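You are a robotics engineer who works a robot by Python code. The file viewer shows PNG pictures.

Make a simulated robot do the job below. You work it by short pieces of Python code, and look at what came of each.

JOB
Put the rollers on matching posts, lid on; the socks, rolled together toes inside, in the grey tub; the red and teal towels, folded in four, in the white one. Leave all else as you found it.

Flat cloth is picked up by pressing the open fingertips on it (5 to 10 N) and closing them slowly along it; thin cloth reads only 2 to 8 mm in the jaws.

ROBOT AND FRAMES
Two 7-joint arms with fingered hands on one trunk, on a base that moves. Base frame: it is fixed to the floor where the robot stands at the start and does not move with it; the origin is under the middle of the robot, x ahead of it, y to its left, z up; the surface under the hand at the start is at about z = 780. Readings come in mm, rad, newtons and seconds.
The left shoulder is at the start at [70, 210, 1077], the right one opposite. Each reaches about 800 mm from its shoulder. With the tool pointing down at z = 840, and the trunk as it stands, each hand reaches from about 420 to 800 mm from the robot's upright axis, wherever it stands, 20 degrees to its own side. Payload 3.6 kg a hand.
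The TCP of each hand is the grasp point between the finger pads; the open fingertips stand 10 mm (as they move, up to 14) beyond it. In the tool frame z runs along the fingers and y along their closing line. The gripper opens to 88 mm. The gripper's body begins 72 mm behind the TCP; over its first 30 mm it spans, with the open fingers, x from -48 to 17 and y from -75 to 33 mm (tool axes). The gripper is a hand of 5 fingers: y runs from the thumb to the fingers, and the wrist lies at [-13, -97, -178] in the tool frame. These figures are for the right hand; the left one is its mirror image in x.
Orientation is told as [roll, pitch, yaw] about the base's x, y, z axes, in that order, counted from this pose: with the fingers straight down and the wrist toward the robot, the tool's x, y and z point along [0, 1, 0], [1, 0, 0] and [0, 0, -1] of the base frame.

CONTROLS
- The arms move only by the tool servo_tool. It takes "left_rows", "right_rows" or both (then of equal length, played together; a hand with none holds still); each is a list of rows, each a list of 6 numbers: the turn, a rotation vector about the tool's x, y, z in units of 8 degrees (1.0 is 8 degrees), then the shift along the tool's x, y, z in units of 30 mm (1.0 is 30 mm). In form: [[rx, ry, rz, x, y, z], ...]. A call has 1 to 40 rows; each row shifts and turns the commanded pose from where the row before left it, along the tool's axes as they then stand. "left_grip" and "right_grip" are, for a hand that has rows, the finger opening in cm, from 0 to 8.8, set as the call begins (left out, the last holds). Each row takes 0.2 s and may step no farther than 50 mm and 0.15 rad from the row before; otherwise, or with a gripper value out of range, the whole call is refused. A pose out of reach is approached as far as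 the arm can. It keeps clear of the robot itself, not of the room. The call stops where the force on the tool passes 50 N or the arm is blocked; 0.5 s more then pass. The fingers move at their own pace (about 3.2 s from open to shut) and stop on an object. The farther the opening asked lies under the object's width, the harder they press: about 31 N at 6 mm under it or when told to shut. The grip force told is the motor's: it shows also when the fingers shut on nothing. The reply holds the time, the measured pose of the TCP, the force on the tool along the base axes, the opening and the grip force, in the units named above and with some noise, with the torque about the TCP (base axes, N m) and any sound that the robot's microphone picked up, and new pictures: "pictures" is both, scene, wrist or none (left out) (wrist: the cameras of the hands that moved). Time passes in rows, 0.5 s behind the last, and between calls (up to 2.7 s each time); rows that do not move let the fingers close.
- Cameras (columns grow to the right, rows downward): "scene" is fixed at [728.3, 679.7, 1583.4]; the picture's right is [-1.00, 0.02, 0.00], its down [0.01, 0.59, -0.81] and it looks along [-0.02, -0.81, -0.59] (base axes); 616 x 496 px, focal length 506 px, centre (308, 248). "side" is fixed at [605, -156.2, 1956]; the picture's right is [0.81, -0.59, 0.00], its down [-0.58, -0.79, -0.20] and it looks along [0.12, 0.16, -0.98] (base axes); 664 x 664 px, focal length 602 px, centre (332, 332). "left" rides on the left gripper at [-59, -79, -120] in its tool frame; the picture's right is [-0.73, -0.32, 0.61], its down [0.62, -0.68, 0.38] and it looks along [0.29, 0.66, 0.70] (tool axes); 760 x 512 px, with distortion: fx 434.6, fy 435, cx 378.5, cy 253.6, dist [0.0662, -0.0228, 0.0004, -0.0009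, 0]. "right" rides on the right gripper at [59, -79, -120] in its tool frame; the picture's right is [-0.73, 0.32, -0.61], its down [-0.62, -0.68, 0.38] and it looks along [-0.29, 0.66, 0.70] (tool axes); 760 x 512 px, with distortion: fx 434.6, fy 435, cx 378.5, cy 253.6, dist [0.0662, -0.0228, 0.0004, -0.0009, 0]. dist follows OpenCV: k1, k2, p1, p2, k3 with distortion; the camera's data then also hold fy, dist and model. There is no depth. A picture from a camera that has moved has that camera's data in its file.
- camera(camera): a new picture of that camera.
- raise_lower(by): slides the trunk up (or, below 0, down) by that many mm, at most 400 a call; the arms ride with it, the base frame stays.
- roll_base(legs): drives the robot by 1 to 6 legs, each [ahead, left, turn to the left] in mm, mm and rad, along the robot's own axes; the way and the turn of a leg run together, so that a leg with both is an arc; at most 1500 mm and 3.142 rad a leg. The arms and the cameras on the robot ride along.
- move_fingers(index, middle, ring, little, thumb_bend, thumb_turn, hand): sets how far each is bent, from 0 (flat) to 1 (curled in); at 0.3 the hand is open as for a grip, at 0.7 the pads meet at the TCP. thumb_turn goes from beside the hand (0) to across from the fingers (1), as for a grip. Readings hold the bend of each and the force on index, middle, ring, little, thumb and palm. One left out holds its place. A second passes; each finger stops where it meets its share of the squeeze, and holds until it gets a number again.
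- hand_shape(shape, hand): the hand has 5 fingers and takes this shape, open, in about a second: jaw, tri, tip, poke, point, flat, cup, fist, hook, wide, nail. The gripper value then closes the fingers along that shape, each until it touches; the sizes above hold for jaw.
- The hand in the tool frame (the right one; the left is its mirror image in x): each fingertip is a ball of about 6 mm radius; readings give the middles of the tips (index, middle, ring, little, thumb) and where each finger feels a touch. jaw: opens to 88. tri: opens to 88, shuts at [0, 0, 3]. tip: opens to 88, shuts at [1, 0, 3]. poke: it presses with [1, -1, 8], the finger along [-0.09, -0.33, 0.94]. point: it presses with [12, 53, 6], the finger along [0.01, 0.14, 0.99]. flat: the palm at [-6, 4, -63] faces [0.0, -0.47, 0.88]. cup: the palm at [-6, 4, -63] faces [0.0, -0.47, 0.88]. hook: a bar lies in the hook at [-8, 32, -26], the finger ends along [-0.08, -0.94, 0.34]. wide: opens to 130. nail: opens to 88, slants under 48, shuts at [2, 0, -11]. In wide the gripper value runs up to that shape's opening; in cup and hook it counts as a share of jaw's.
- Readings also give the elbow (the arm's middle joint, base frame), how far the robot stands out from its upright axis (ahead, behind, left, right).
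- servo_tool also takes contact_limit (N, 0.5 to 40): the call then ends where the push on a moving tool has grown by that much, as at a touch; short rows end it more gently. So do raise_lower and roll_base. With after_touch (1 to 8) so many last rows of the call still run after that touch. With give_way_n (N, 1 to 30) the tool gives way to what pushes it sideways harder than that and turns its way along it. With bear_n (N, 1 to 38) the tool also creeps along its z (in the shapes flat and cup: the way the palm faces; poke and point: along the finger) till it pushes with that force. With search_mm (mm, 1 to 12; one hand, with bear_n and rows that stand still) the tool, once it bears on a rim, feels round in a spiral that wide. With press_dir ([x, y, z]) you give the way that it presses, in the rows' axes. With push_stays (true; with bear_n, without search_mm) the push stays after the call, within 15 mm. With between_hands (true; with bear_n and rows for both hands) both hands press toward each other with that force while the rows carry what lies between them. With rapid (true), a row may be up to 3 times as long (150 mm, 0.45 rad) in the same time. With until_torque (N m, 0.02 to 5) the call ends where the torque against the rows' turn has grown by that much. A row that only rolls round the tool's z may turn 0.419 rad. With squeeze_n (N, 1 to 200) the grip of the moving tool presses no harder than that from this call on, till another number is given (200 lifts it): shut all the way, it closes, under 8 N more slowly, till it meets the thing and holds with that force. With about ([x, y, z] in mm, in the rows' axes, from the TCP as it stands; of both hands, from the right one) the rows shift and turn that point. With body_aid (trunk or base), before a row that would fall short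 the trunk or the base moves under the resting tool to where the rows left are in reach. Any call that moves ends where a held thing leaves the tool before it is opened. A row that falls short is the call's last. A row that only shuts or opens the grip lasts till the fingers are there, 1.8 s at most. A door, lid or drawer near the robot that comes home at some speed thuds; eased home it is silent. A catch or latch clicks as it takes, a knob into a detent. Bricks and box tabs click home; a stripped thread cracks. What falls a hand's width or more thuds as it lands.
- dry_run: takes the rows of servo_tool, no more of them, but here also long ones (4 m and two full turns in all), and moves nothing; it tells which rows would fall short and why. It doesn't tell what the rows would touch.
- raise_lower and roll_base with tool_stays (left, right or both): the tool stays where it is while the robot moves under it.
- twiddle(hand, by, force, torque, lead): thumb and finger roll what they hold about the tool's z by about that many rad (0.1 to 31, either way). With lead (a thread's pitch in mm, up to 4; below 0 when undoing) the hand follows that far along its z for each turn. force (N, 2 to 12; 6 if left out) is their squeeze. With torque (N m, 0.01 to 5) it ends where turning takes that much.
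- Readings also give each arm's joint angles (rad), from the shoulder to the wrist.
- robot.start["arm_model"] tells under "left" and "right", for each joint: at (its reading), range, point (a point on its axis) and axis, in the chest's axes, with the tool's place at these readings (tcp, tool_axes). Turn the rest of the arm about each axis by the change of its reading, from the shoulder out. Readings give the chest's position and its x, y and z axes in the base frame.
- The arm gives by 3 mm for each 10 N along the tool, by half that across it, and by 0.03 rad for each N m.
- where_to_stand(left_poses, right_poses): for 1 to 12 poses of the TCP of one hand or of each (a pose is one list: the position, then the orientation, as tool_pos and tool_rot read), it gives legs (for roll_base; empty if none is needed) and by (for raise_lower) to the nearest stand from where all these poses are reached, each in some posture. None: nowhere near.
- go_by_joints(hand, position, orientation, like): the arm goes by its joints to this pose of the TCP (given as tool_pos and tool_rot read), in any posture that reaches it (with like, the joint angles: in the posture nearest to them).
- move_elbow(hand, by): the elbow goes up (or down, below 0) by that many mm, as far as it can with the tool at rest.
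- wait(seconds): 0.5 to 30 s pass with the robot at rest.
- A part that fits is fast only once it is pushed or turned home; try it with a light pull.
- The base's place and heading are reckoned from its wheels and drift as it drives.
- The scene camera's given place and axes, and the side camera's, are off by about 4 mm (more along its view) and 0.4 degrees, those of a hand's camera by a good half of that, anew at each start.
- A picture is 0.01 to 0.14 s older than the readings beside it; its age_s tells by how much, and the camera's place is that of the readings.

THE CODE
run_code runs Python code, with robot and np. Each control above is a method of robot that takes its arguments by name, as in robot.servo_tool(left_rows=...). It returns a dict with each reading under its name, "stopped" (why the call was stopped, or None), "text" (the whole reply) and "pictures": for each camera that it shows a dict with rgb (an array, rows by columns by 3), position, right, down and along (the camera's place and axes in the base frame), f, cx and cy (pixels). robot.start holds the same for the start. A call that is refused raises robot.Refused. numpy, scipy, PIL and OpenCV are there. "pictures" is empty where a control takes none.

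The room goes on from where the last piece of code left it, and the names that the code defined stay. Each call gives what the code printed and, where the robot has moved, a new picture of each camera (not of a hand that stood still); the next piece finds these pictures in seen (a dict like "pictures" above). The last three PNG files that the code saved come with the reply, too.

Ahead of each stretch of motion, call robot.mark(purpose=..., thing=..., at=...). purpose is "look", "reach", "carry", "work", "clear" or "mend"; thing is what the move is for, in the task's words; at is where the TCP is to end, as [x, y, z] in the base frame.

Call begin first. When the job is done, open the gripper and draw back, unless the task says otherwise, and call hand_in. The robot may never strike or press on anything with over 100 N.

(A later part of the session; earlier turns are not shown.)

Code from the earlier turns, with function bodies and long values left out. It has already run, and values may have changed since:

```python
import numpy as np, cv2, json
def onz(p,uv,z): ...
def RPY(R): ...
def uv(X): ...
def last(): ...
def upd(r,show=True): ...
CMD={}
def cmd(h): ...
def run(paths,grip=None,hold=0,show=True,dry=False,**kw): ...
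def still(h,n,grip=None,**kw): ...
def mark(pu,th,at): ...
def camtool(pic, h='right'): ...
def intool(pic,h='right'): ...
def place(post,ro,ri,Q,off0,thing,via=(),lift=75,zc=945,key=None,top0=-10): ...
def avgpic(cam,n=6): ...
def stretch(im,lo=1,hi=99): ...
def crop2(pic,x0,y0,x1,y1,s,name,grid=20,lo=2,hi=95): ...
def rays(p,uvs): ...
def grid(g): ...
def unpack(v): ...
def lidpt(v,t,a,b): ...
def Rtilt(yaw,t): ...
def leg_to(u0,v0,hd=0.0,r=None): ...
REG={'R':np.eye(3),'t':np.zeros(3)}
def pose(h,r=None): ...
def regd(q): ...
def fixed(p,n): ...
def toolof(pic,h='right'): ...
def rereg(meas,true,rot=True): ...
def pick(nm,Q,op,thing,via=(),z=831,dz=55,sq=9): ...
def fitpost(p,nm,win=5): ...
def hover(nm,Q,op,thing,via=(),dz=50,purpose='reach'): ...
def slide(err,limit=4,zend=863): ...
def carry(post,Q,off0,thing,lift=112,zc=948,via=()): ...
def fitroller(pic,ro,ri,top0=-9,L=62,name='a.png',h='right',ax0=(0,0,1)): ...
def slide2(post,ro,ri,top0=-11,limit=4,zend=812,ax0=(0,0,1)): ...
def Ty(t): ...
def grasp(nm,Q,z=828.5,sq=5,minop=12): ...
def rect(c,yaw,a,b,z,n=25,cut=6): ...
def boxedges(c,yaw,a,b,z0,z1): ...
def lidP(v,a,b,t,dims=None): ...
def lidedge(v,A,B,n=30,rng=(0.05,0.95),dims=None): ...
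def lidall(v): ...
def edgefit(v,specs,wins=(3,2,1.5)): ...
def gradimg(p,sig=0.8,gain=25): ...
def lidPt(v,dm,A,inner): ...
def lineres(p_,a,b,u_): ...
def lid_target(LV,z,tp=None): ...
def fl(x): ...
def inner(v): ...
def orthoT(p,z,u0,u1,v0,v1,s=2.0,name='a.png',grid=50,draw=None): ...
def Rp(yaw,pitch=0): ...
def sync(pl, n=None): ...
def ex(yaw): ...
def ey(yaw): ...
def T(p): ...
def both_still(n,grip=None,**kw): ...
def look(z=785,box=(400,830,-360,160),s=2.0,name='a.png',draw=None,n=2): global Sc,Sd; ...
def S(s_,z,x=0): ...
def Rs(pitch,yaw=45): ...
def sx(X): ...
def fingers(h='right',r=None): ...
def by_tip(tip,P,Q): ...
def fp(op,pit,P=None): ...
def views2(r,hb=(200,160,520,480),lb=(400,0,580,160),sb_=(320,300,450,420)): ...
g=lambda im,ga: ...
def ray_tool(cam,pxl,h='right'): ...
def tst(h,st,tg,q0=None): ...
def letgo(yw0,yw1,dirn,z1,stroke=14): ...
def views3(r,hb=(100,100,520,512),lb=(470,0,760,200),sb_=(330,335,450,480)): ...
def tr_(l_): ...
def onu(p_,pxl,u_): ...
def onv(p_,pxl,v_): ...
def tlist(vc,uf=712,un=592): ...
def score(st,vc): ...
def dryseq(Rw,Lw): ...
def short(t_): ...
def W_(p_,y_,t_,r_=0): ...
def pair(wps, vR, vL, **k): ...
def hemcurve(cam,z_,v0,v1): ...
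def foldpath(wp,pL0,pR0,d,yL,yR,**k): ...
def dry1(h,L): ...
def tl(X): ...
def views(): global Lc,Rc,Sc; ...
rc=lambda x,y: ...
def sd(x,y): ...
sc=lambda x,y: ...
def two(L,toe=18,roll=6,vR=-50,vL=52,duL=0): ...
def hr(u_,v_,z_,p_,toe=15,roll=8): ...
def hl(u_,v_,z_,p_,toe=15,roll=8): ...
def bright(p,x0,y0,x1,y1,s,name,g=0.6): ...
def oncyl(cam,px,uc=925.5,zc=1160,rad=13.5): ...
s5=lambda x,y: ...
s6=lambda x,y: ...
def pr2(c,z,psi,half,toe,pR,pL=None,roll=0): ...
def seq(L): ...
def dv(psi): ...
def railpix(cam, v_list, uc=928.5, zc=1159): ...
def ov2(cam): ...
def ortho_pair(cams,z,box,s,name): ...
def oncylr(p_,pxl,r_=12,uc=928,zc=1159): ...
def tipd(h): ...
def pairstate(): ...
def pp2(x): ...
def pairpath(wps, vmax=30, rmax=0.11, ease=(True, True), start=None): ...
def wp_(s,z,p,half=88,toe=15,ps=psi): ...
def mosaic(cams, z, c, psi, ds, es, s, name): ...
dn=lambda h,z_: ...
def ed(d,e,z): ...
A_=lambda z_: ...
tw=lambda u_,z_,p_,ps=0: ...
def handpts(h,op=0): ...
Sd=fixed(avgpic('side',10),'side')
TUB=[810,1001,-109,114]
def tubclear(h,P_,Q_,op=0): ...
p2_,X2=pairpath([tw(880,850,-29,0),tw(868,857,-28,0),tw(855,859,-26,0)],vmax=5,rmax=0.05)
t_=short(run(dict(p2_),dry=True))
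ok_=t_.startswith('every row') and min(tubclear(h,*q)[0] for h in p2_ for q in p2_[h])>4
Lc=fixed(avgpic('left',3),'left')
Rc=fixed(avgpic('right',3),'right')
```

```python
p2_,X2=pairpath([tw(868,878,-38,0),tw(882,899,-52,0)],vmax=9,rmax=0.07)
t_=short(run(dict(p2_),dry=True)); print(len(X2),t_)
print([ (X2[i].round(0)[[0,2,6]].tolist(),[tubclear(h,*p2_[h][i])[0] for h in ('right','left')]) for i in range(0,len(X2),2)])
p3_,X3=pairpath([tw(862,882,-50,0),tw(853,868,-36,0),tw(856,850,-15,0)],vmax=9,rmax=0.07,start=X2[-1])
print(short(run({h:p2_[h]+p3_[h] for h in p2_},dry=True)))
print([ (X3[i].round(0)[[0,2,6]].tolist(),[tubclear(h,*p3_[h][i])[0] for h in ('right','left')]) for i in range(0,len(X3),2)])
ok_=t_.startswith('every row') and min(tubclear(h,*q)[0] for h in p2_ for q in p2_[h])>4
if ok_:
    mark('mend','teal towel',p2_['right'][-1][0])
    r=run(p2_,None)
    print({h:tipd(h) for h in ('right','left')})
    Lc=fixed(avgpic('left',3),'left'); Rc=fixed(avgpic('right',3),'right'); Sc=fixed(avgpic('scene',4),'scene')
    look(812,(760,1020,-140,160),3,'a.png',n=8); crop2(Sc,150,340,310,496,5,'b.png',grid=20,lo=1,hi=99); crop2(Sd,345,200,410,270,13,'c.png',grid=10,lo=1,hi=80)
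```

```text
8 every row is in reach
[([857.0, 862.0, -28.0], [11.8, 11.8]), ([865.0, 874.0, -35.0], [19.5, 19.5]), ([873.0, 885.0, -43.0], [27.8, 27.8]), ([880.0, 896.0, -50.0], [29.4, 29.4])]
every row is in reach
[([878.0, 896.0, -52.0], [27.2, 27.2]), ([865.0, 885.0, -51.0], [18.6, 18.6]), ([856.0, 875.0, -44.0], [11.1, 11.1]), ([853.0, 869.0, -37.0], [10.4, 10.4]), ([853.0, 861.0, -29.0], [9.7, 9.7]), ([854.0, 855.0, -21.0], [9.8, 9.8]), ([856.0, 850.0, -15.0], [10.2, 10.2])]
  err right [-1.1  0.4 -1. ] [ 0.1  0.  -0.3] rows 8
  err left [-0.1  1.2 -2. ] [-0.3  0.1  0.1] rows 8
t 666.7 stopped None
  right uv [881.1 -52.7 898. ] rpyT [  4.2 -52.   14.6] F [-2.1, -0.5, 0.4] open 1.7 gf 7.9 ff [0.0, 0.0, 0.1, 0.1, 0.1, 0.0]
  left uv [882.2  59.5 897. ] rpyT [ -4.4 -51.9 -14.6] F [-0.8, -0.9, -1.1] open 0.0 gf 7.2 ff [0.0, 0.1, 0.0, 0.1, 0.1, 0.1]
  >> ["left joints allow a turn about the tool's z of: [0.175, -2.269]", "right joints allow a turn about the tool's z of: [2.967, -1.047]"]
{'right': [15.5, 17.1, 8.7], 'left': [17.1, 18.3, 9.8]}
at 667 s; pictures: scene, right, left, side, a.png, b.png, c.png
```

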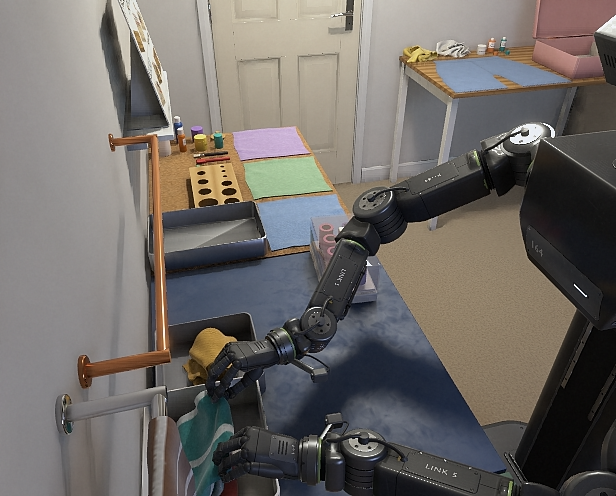

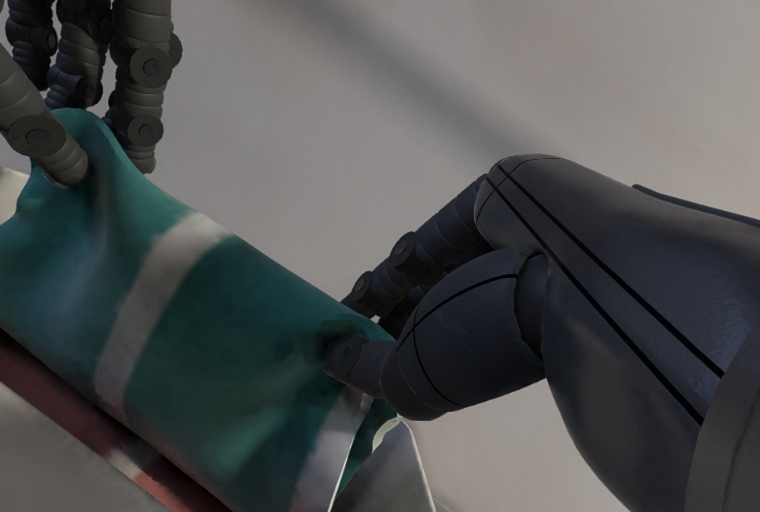

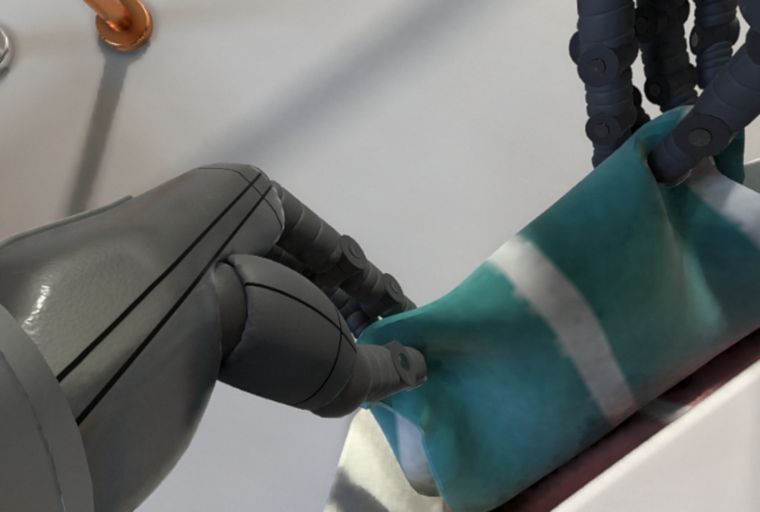

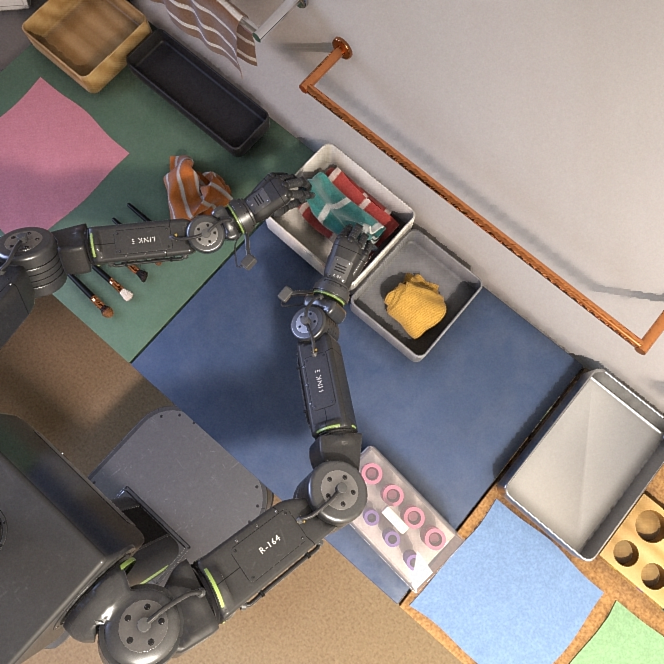

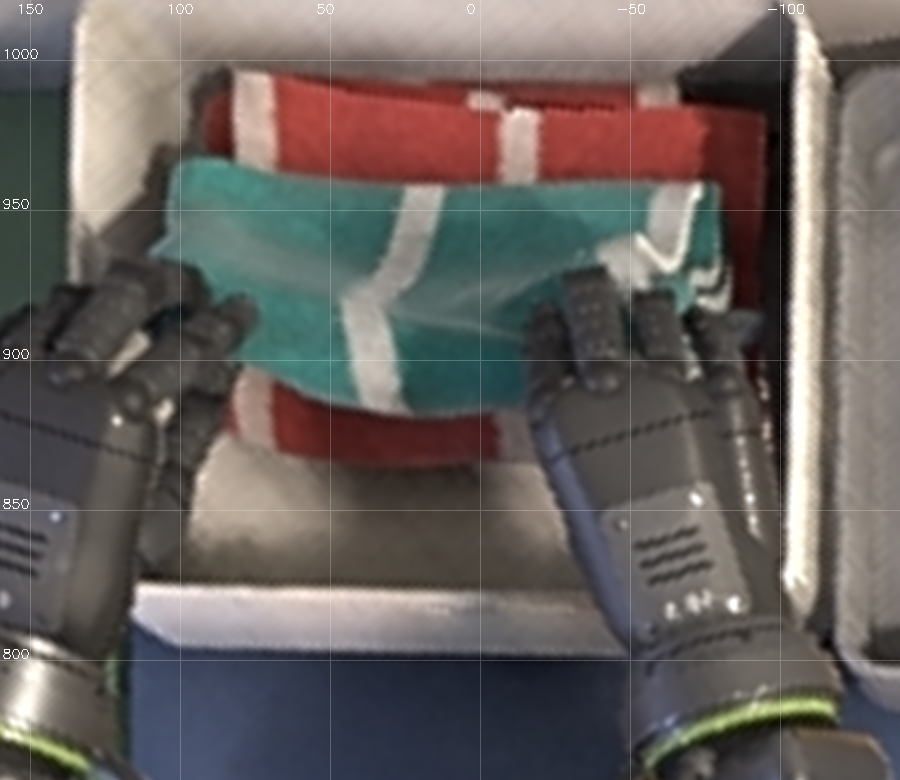

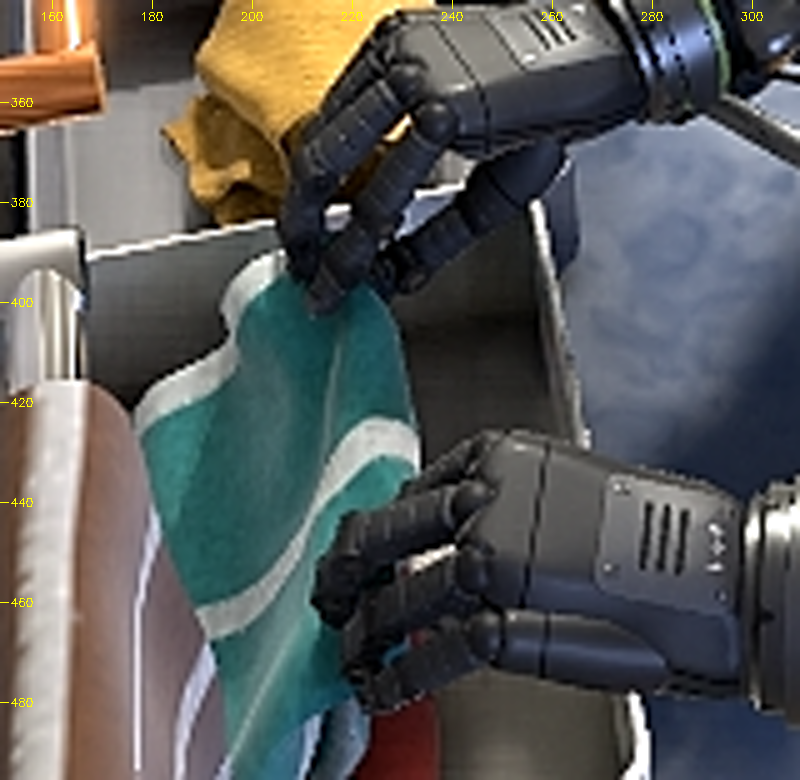

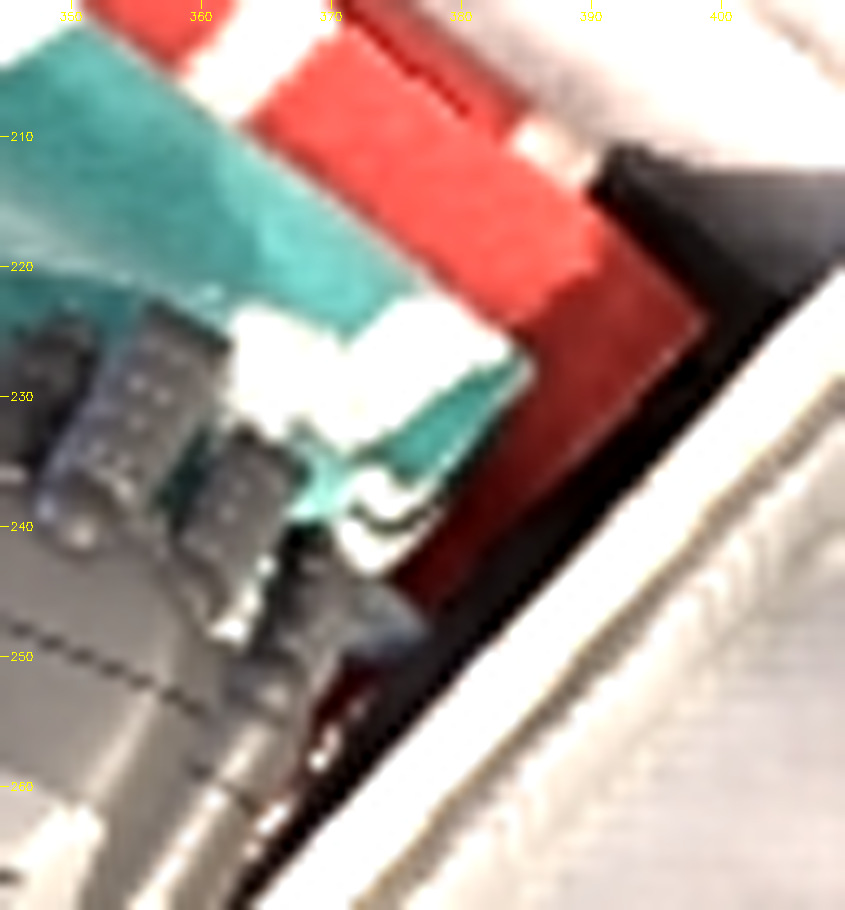

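```python
print('top hem corner',tr_([(Sc,(177,421.5)),(Sd,(382.5,226))]))
for h in ('right','left'): print(h,np.array([uv(f) for f in fingers(h)]).round(1).tolist())
A1=[tw(878,860,-25),tw(874,829,-4),tw(845,828,6),tw(814,829,16)]
pA,XA=pairpath(A1,vmax=40,rmax=0.14)
B1=[tw(835,900,5),tw(815,992,5),tw(748,985,10),tw(745,938,15)]
pB,XB=pairpath(B1,vmax=45,rmax=0.14,start=XA[-1])
for ue,pe_ in [(905,8),(905,3),(905,-2),(912,0),(912,-5),(920,-5),(920,-10)]:
    pC,XC=pairpath([tw(795,925,15),tw(850,895,12),tw(ue-12,866,pe_+3),tw(ue,840,pe_)],vmax=45,rmax=0.14,start=XB[-1])
    print(ue,pe_,len(XA),len(XB),len(XC),short(run({h:pA[h]+pB[h]+pC[h] for h in pA},dry=True))[:330])
```

```text
top hem corner (array([954.4, -74. , 821.9]), [[0.2, 0.0], [0.1, -0.1]])
right [[887.0, -45.3, 899.1], [891.6, -60.1, 900.6], [888.1, -74.9, 895.5], [885.3, -89.5, 903.7], [875.5, -51.2, 889.3]]
left [[887.9, 50.9, 899.1], [892.6, 65.1, 899.9], [888.4, 82.0, 895.6], [886.8, 95.4, 902.3], [877.6, 60.3, 887.0]]
905 8 10 8 6 left hand would fall short: row 23, 24 (row 23: the arm is stretched; short by 23.0 mm and 0.017 rad; no clear posture reaches the last pose from here || right hand would fall short: row 22, 23 (row 22: the arm is stretched; short by 9.0 mm and 0.0 rad; no clear posture reaches the last pose from here; 
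905 3 10 8 6 left hand would fall short: row 24 (row 24: the arm is stretched; short by 20.0 mm and 0.035 rad; the last pose is in reach with the trunk moved by -5 || right hand would fall short: row 22, 23, 24 (row 22: the arm is stretched; short by 3.0 mm and 0.0 rad; no clear posture reaches the last pose from he
905 -2 10 8 6 right hand would fall short: row 23, 24 (row 23: the arm is stretched; short by 12.0 mm and 0.035 rad; the last pose is in reach with the trunk moved 
912 0 10 8 6 left hand would fall short: row 24 (row 24: the arm is stretched; short by 16.0 mm and 0.035 rad; the last pose is in reach with the trunk moved by -5 || right hand would fall short: row 22, 23, 24 (row 22: the arm is stretched; short by 4.0 mm and 0.0 rad; no clear posture reaches the last pose from he
912 -5 10 8 6 right hand would fall short: row 23, 24 (row 23: the arm is stretched; short by 10.0 mm and 0.035 rad; the last pose is in reach with the trunk moved 
920 -5 10 8 7 right hand would fall short: row 23, 24, 25 (row 23: the arm is stretched; short by 9.0 mm and 0.035 rad; the last pose is in reach with the trunk mov
920 -10 10 8 7 right hand would fall short: row 25 (row 25: the arm is stretched; short by 16.0 mm and 0.017 rad; the last pose is in reach with the trunk moved by -
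at 667 s; pictures: scene, side
```

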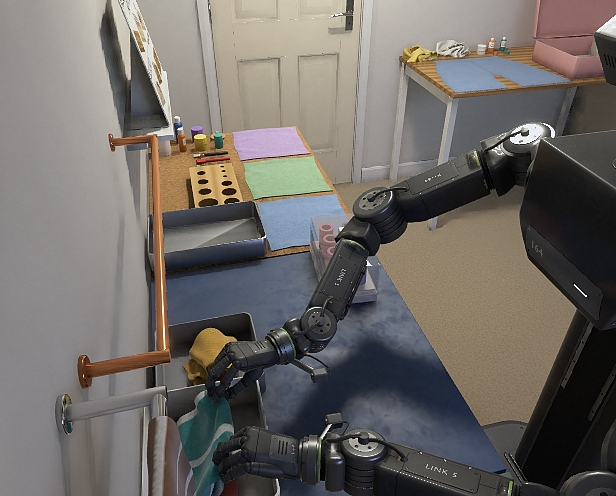

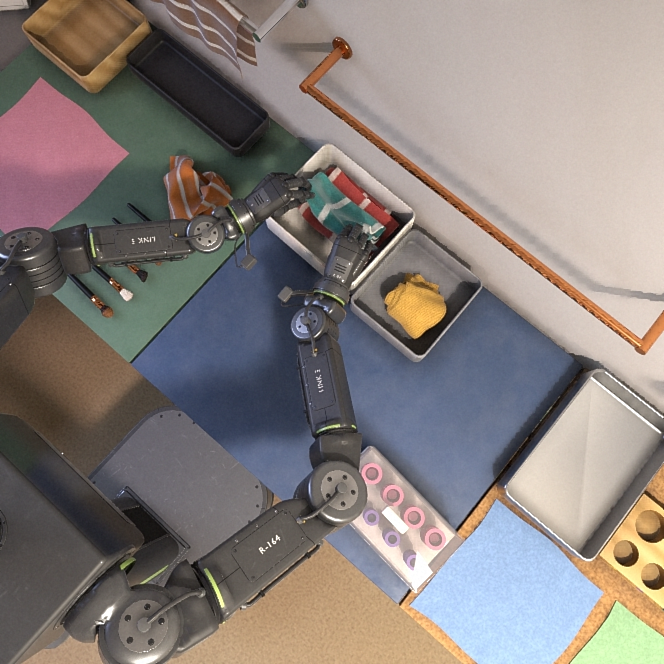

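```python
for ue,ze,pe_ in [(905,840,3),(912,840,0),(912,840,5),(920,840,0),(920,840,-5),(893,866,8)]:
    pC,XC=pairpath([tw(ue-40,880,pe_),tw(ue,ze,pe_)],vmax=45,rmax=0.14)
    t_=run(dict(pC),dry=True)
    print(ue,pe_,[l[l.find('(row'):][:260] for l in t_.split('\n') if 'short' in l] or t_[:40])
print(last()['chest position'],last()['right_elbow'],last()['left_elbow'])
w=robot.where_to_stand(right_poses=[list(map(float,list(REG['R'].T@(q[0]-REG['t']))+list(RPY(REG['R'].T@q[1])))) for q in [pp2(tw(912,840,0))[0]]],left_poses=[list(map(float,list(REG['R'].T@(q[0]-REG['t']))+list(RPY(REG['R'].T@q[1])))) for q in [pp2(tw(912,840,0))[1]]])
print(w['text'])
```

```text
905 3 ['(row 10: the arm is stretched; short by 8.0 mm and 0.0 rad; the last pose is in reach with the trunk moved by -50.0 mm; with body_aid the robot looks for a place from which the rows are in reach)', '(row 9: the arm is stretched; short by 9.0 mm and 0.0 rad; no clear posture reaches the last pose from here; it does with the base 100.0 mm ahead and 0.0 to the left; with body_aid the robot looks for a place from which the rows are in reach)']
912 0 ['(row 9: the arm is stretched; short by 6.0 mm and 0.0 rad; the last pose is in reach with the trunk moved by -50.0 mm; with body_aid the robot looks for a place from which the rows are in reach)', '(row 8: the arm is stretched; short by 5.0 mm and 0.0 rad; no clear posture reaches the last pose from here; it does with the base 100.0 mm ahead and 0.0 to the left; with body_aid the robot looks for a place from which the rows are in reach)']
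912 5 ['(row 10: the arm is stretched; short by 22.0 mm and 0.0 rad; no clear posture reaches the last pose from here; it does with the base 100.0 mm ahead and 0.0 to the left; with body_aid the robot looks for a place from which the rows are in reach)', '(row 9: the arm is stretched; short by 22.0 mm and 0.0 rad; no clear posture reaches the last pose from here; it does with the base 100.0 mm ahead and 0.0 to the left; with body_aid the robot looks for a place from which the rows are in reach)']
920 0 ['(row 9: the arm is stretched; short by 15.0 mm and 0.0 rad; the last pose is in reach with the trunk moved by -100.0 mm; with body_aid the robot looks for a place from which the rows are in reach)', '(row 8: the arm is stretched; short by 14.0 mm and 0.0 rad; no clear posture reaches the last pose from here; it does with the base 100.0 mm ahead and 0.0 to the left; with body_aid the robot looks for a place from which the rows are in reach)']
920 -5 ['(row 9: the arm is stretched; short by 21.0 mm and 0.0 rad; the last pose is in reach with the trunk moved by -100.0 mm; with body_aid the robot looks for a place from which the rows are in reach)']
893 8 ['(row 10: the arm is stretched; short by 4.0 mm and 0.0 rad; the last pose is in reach with the trunk moved by -50.0 mm; with body_aid the robot looks for a place from which the rows are in reach)', '(row 10: the arm is stretched; short by 23.0 mm and 0.0 rad; no clear posture reaches the last pose from here; it does with the base 100.0 mm ahead and 0.0 to the left; it does with the tool turned by [0.244, -0.471, -0.035] rad about the base axes; with body_']
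[176.7, 2.6, 1162.7] [561.9, -201.0, 1021.0] [376.0, 399.0, 990.0]
legs: [[150.0, -150.0, 0.0], [0.0, 0.0, 0.262]]
by: -100.0
at 667 s; pictures: scene, side
```

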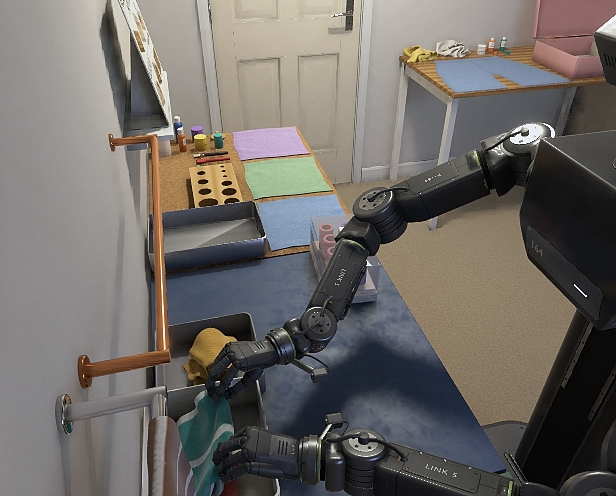

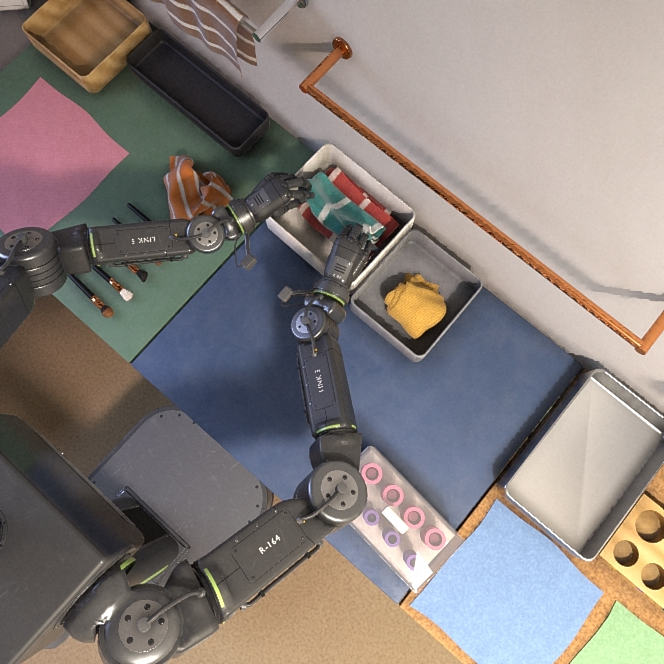

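```python
A1=[tw(878,864,-26),tw(874,828,-3)]
pA,XA=pairpath(A1,vmax=14,rmax=0.09,ease=(True,False))
A2=[tw(850,827,6),tw(834,828,14),tw(815,829,16)]
pA2,XA2=pairpath(A2,vmax=7,rmax=0.06,start=XA[-1],ease=(False,True))
pl={h:pA[h]+pA2[h] for h in pA}; XX=np.vstack([XA,XA2])
t_=short(run(dict(pl),dry=True)); print(len(XX),t_)
print([ (XX[i].round(0)[[0,2,6]].tolist(),[tubclear(h,*pl[h][i])[0] for h in ('right','left')]) for i in range(0,len(XX),2)])
if t_.startswith('every row'):
    mark('mend','white tub',pl['right'][-1][0])
    r=run(pl,None)
    print({h:tipd(h) for h in ('right','left')})
    Lc=fixed(avgpic('left',3),'left'); Rc=fixed(avgpic('right',3),'right'); Sc=fixed(avgpic('scene',4),'scene')
    look(812,(760,1020,-140,160),3,'a.png',n=8); ortho_pair([Sd,Lc,Rc],861,(760,1020,-130,140),2,'b.png')
```

```text
21 every row is in reach
[([882.0, 896.0, -50.0], [29.8, 29.8]), ([880.0, 884.0, -40.0], [29.3, 29.3]), ([879.0, 871.0, -31.0], [24.3, 24.3]), ([877.0, 858.0, -22.0], [15.1, 15.1]), ([876.0, 843.0, -12.0], [14.3, 14.3]), ([874.0, 828.0, -3.0], [14.6, 14.6]), ([861.0, 827.0, 1.0], [14.7, 14.7]), ([848.0, 827.0, 7.0], [6.3, 6.3]), ([837.0, 828.0, 13.0], [4.5, 4.5]), ([825.0, 829.0, 15.0], [-1.0, -1.0]), ([815.0, 829.0, 16.0], [-1.0, -1.0])]
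  err right [-0.3  2.1 -1. ] [ 0.1 -0.2 -0.2] rows 21
  err left [ 0.6  1.3 -1.8] [ 0.1 -0.   0.3] rows 21
t 671.4 stopped None
  right uv [815.2 -51.2 828. ] rpyT [ 4.  15.8 14.8] F [0.3, 2.1, -0.4] open 0.0 gf 7.5 ff [0.1, 0.0, 0.1, 0.0, 0.0, 0.0]
  left uv [815.9  59.4 827.2] rpyT [ -3.9  16.  -14.7] F [1.2, -1.7, -0.3] open 0.0 gf 7.9 ff [0.0, 0.0, 0.0, 0.0, 0.1, 0.0]
  >> ["left joints allow a turn about the tool's z of: [0.524, -0.873]", "right joints allow a turn about the tool's z of: [0.698, -0.349]"]
{'right': [16.2, 16.4, 10.2], 'left': [16.5, 17.5, 10.2]}
at 672 s; pictures: scene, right, left, side, a.png, b.png
```

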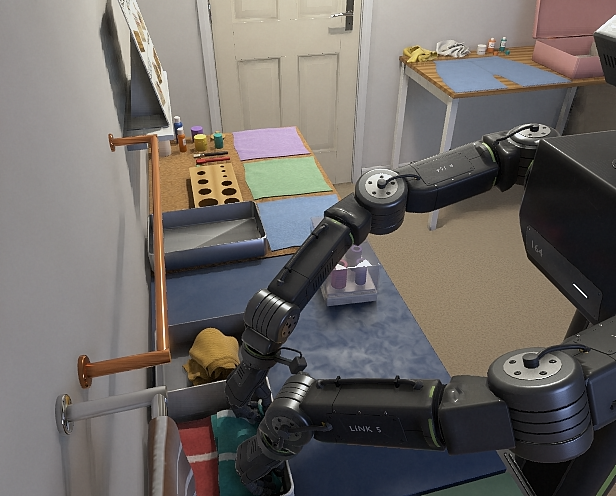

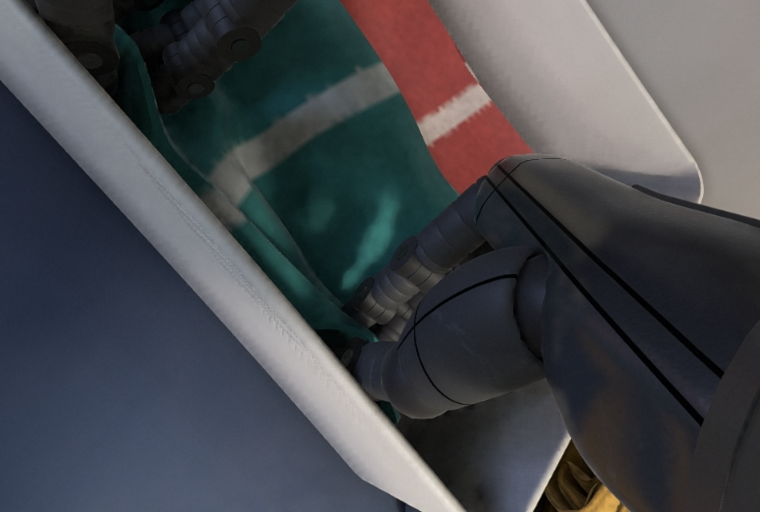

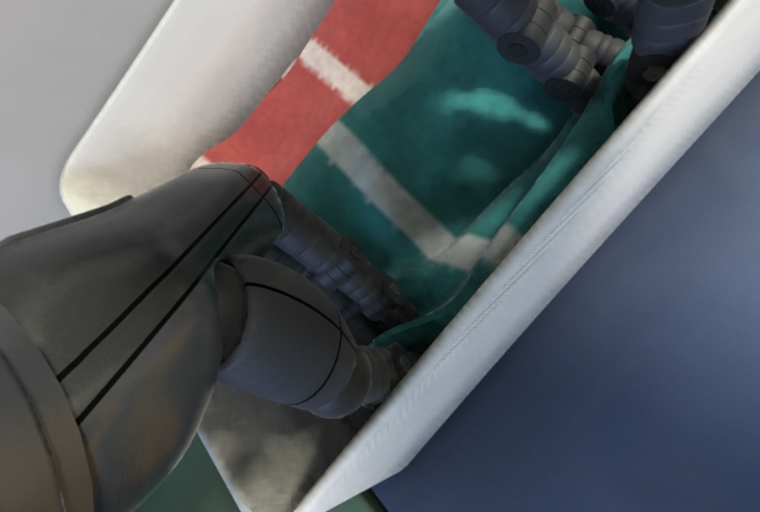

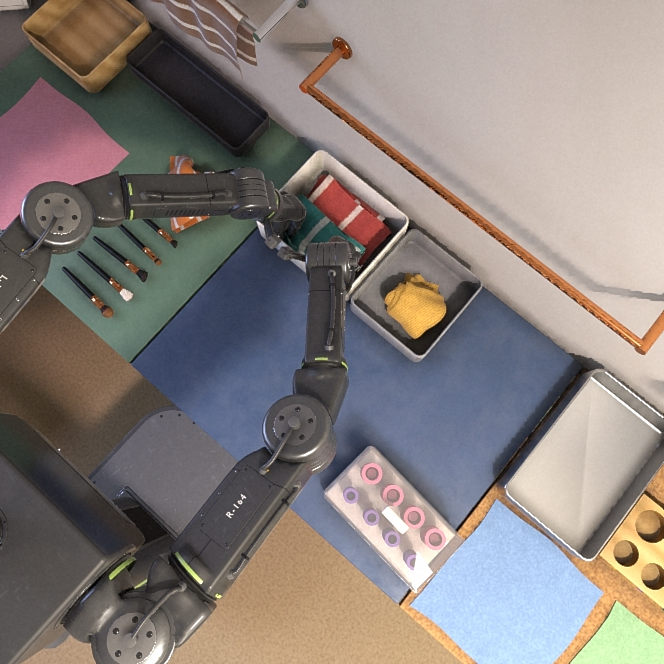

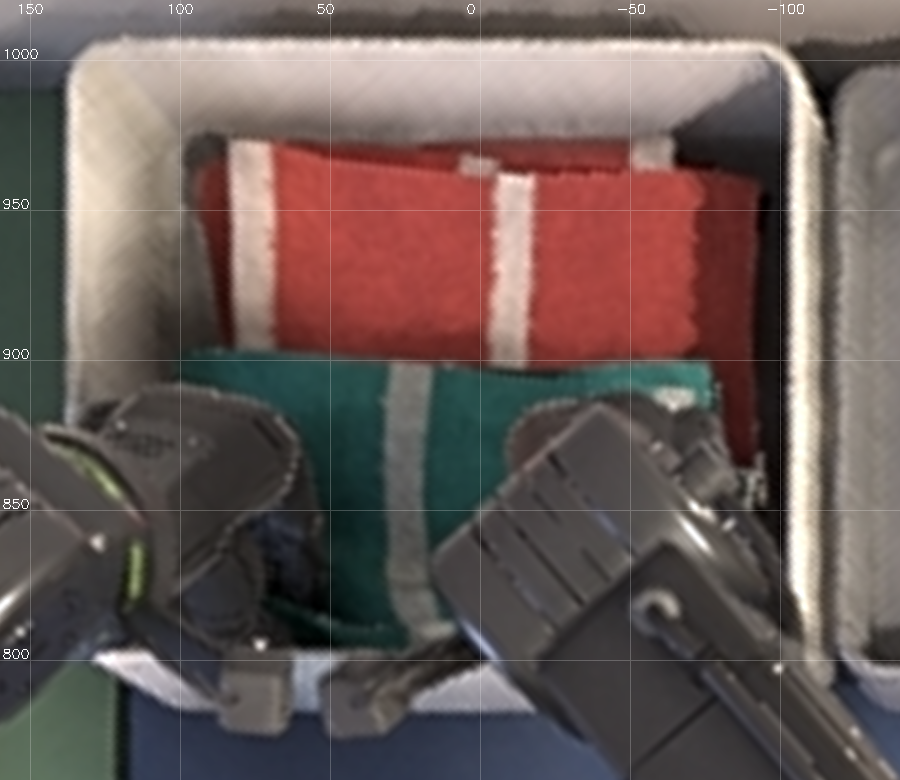

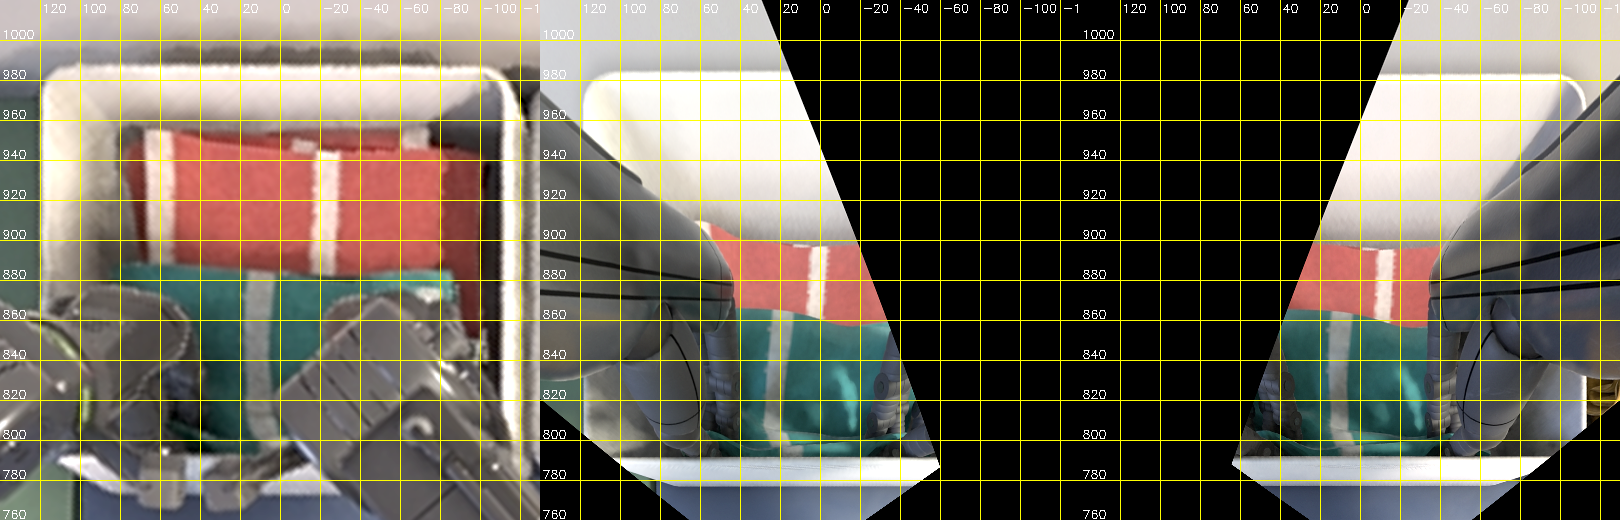

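```python
TUB=[792,982,-109,115]
B1=[tw(824,865,12),tw(826,940,5),tw(795,1010,6),tw(742,1040,12)]
pB,XB=pairpath(B1,vmax=20,rmax=0.08)
t_=short(run(dict(pB),dry=True)); print(len(XB),t_); print(XB.round(0)[:,[0,2,6]].tolist())
if t_.startswith('every row'):
    mark('mend','teal towel',pB['right'][-1][0])
    r=run(pB,None)
    print({h:tipd(h) for h in ('right','left')}, r['right_elbow'], r['left_elbow'])
    Lc=fixed(avgpic('left',3),'left'); Rc=fixed(avgpic('right',3),'right'); Sc=fixed(avgpic('scene',6),'scene')
    look(805,(760,1020,-140,160),3,'a.png',n=4); crop2(Sc,230,290,370,480,5,'b.png',grid=20,lo=1,hi=99)
```

```text
14 every row is in reach
[[818.0, 838.0, 15.0], [823.0, 857.0, 13.0], [825.0, 876.0, 11.0], [825.0, 896.0, 8.0], [826.0, 915.0, 6.0], [826.0, 934.0, 5.0], [824.0, 954.0, 5.0], [819.0, 972.0, 5.0], [810.0, 989.0, 5.0], [799.0, 1005.0, 6.0], [785.0, 1019.0, 7.0], [769.0, 1029.0, 9.0], [751.0, 1037.0, 11.0], [742.0, 1040.0, 12.0]]
  err right [-1.1  1.1 -0.5] [ 0.  -0.1 -0.5] rows 14
  err left [ 0.   1.4 -1.3] [-0.1  0.1  0.3] rows 14
t 675.4 stopped None
  right uv [ 741.2  -51.9 1039.5] rpyT [ 4.  11.9 14.5] F [-0.1, 2.3, -0.5] open 0.0 gf 7.3 ff [0.0, 0.0, 0.0, 0.0, 0.0, 0.0]
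  left uv [ 742.3   59.7 1038.7] rpyT [ -4.1  12.1 -14.7] F [0.8, -1.7, -0.7] open 0.0 gf 7.8 ff [0.0, 0.1, 0.1, 0.0, 0.1, 0.0]
  >> ["left joints allow a turn about the tool's z of: [1.222, -1.222]", "right joints allow a turn about the tool's z of: [1.047, -1.396]"]
{'right': [15.6, 14.6, 8.9], 'left': [17.2, 17.5, 10.2]} [585.0, -199.0, 1246.0] [404.0, 415.0, 1279.0]
at 676 s; pictures: scene, right, left, side, a.png, b.png
```

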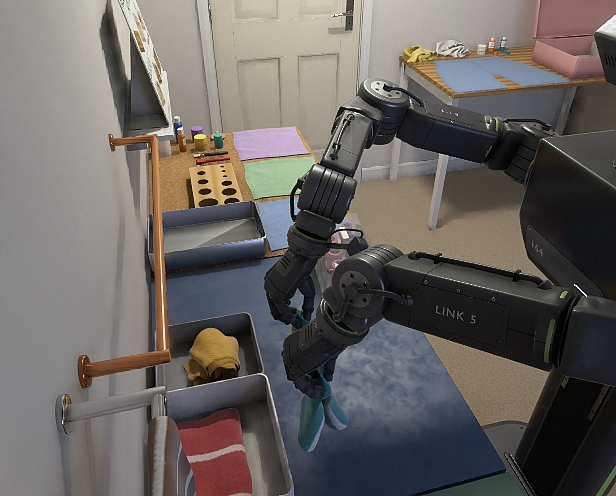

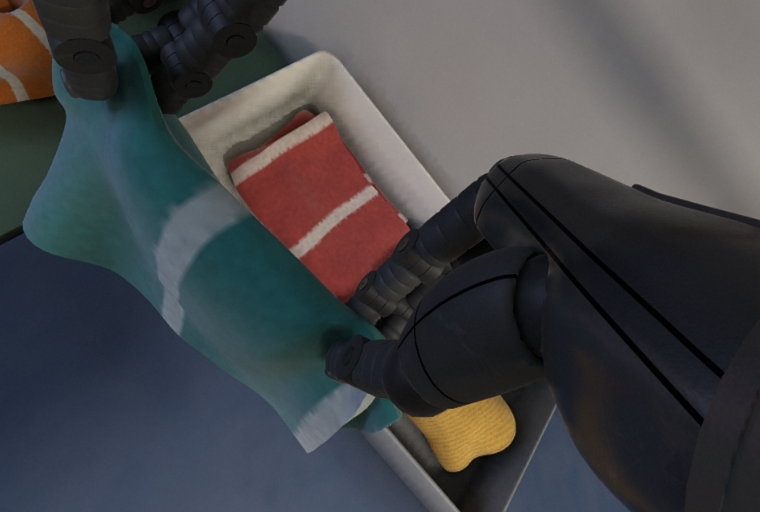

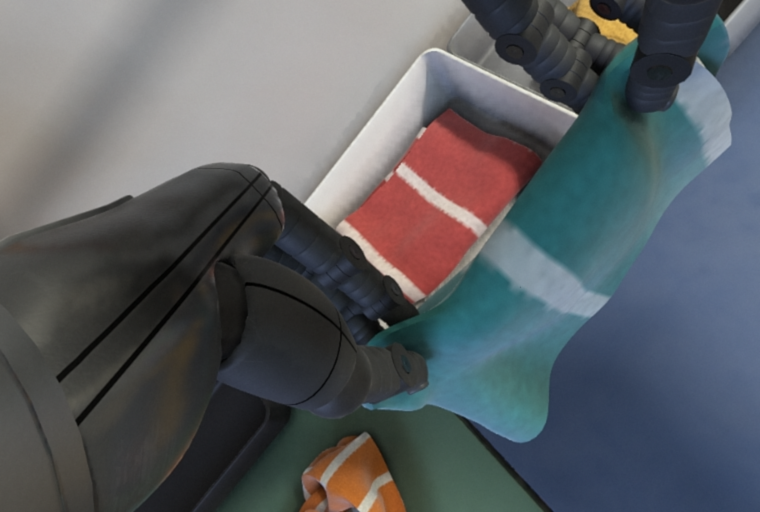

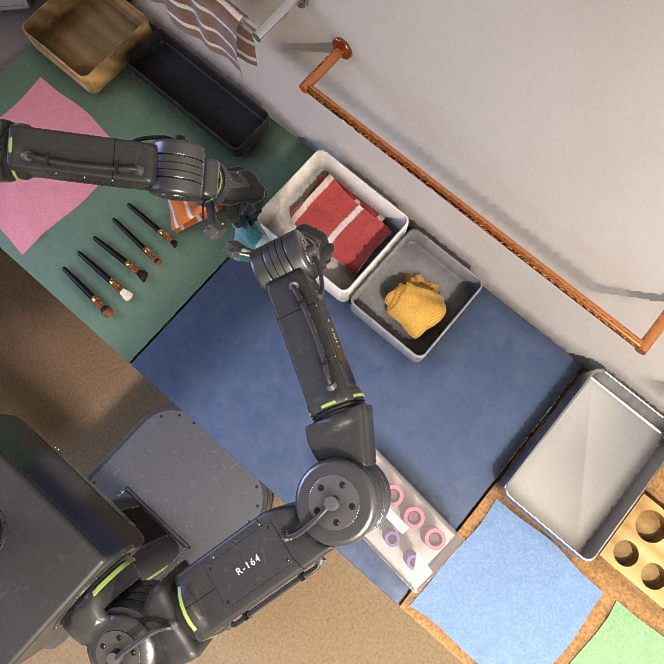

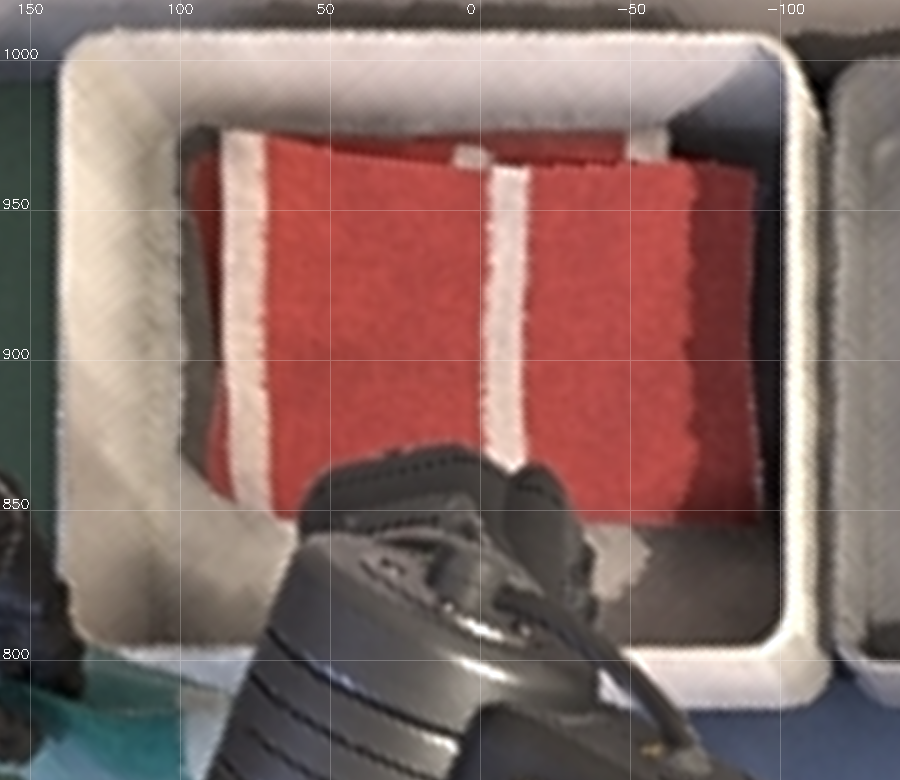

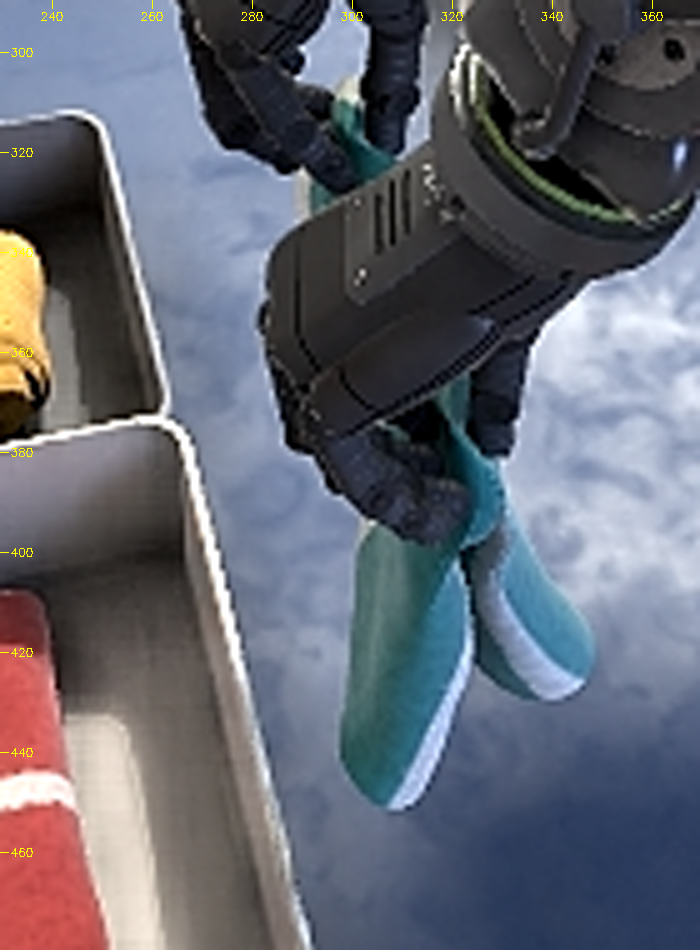

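```python
print('thumb lobe',tr_([(Rc,(28,238)),(Lc,(532,440))]))
print('thumb stripe end',tr_([(Rc,(180,333)),(Lc,(598,313))]))
print('thumb hem corner',tr_([(Rc,(308,452)),(Lc,(728,146))]))
for px_ in [(308,451),(298,440),(338,429)]: print(px_,[uv(onz(Sc,px_,z_)).round(0).tolist() for z_ in (915,925,935)])
mark('carry','teal towel',T((742,-53,930)))
r=robot.raise_lower(by=-110); upd(r); CMD['left']=None; CMD['right']=None
print(r['chest position'], r['right_elbow'], r['left_elbow'], pairstate().round(1))
for ue,pe_ in [(905,0),(915,-4),(925,-8),(930,-10),(930,-13)]:
    pC,XC=pairpath([tw(795,922,15),tw(850,893,12),tw(885,868,5),tw(ue,846,pe_)],vmax=30,rmax=0.14)
    print(ue,pe_,len(XC),short(run(dict(pC),dry=True))[:300])
```

```text
thumb lobe (array([696.8,  76.4, 904.2]), [[-0.3, 0.2], [-0.2, -0.2]])
thumb stripe end (array([722.8,  -5.6, 857.1]), [[-2.0, 1.4], [-1.8, -1.6]])
thumb hem corner (array([ 721.4, -102.6,  923.2]), [[-0.2, 0.2], [-0.3, -0.1]])
(308, 451) [[762.0, 94.0, 915.0], [764.0, 100.0, 925.0], [765.0, 106.0, 935.0]]
(298, 440) [[772.0, 73.0, 915.0], [774.0, 79.0, 925.0], [775.0, 85.0, 935.0]]
(338, 429) [[709.0, 70.0, 915.0], [712.0, 76.0, 925.0], [714.0, 83.0, 935.0]]
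t 678.2 stopped None
  right uv [740.8 -52.1 930.9] rpyT [ 4.  11.9 14.5] F [-0.4, 2.8, -0.3] open 0.0 gf 7.7 ff [0.0, 0.0, 0.0, 0.0, 0.0, 0.0]
  left uv [742.2  59.7 929.3] rpyT [ -4.1  12.1 -14.7] F [0.2, -2.7, 0.1] open 0.0 gf 7.7 ff [0.0, 0.0, 0.1, 0.0, 0.0, 0.0]
[176.4, 2.5, 1053.3] [585.0, -199.0, 1136.0] [403.0, 413.0, 1173.0] [741.5   3.8 930.1  -0.7  55.9  14.6  11.9  12.1   4.1]
905 0 8 every row is in reach
915 -4 8 every row is in reach
925 -8 9 every row is in reach
930 -10 9 every row is in reach
930 -13 9 every row is in reach
at 679 s; pictures: scene, right, left, side
```

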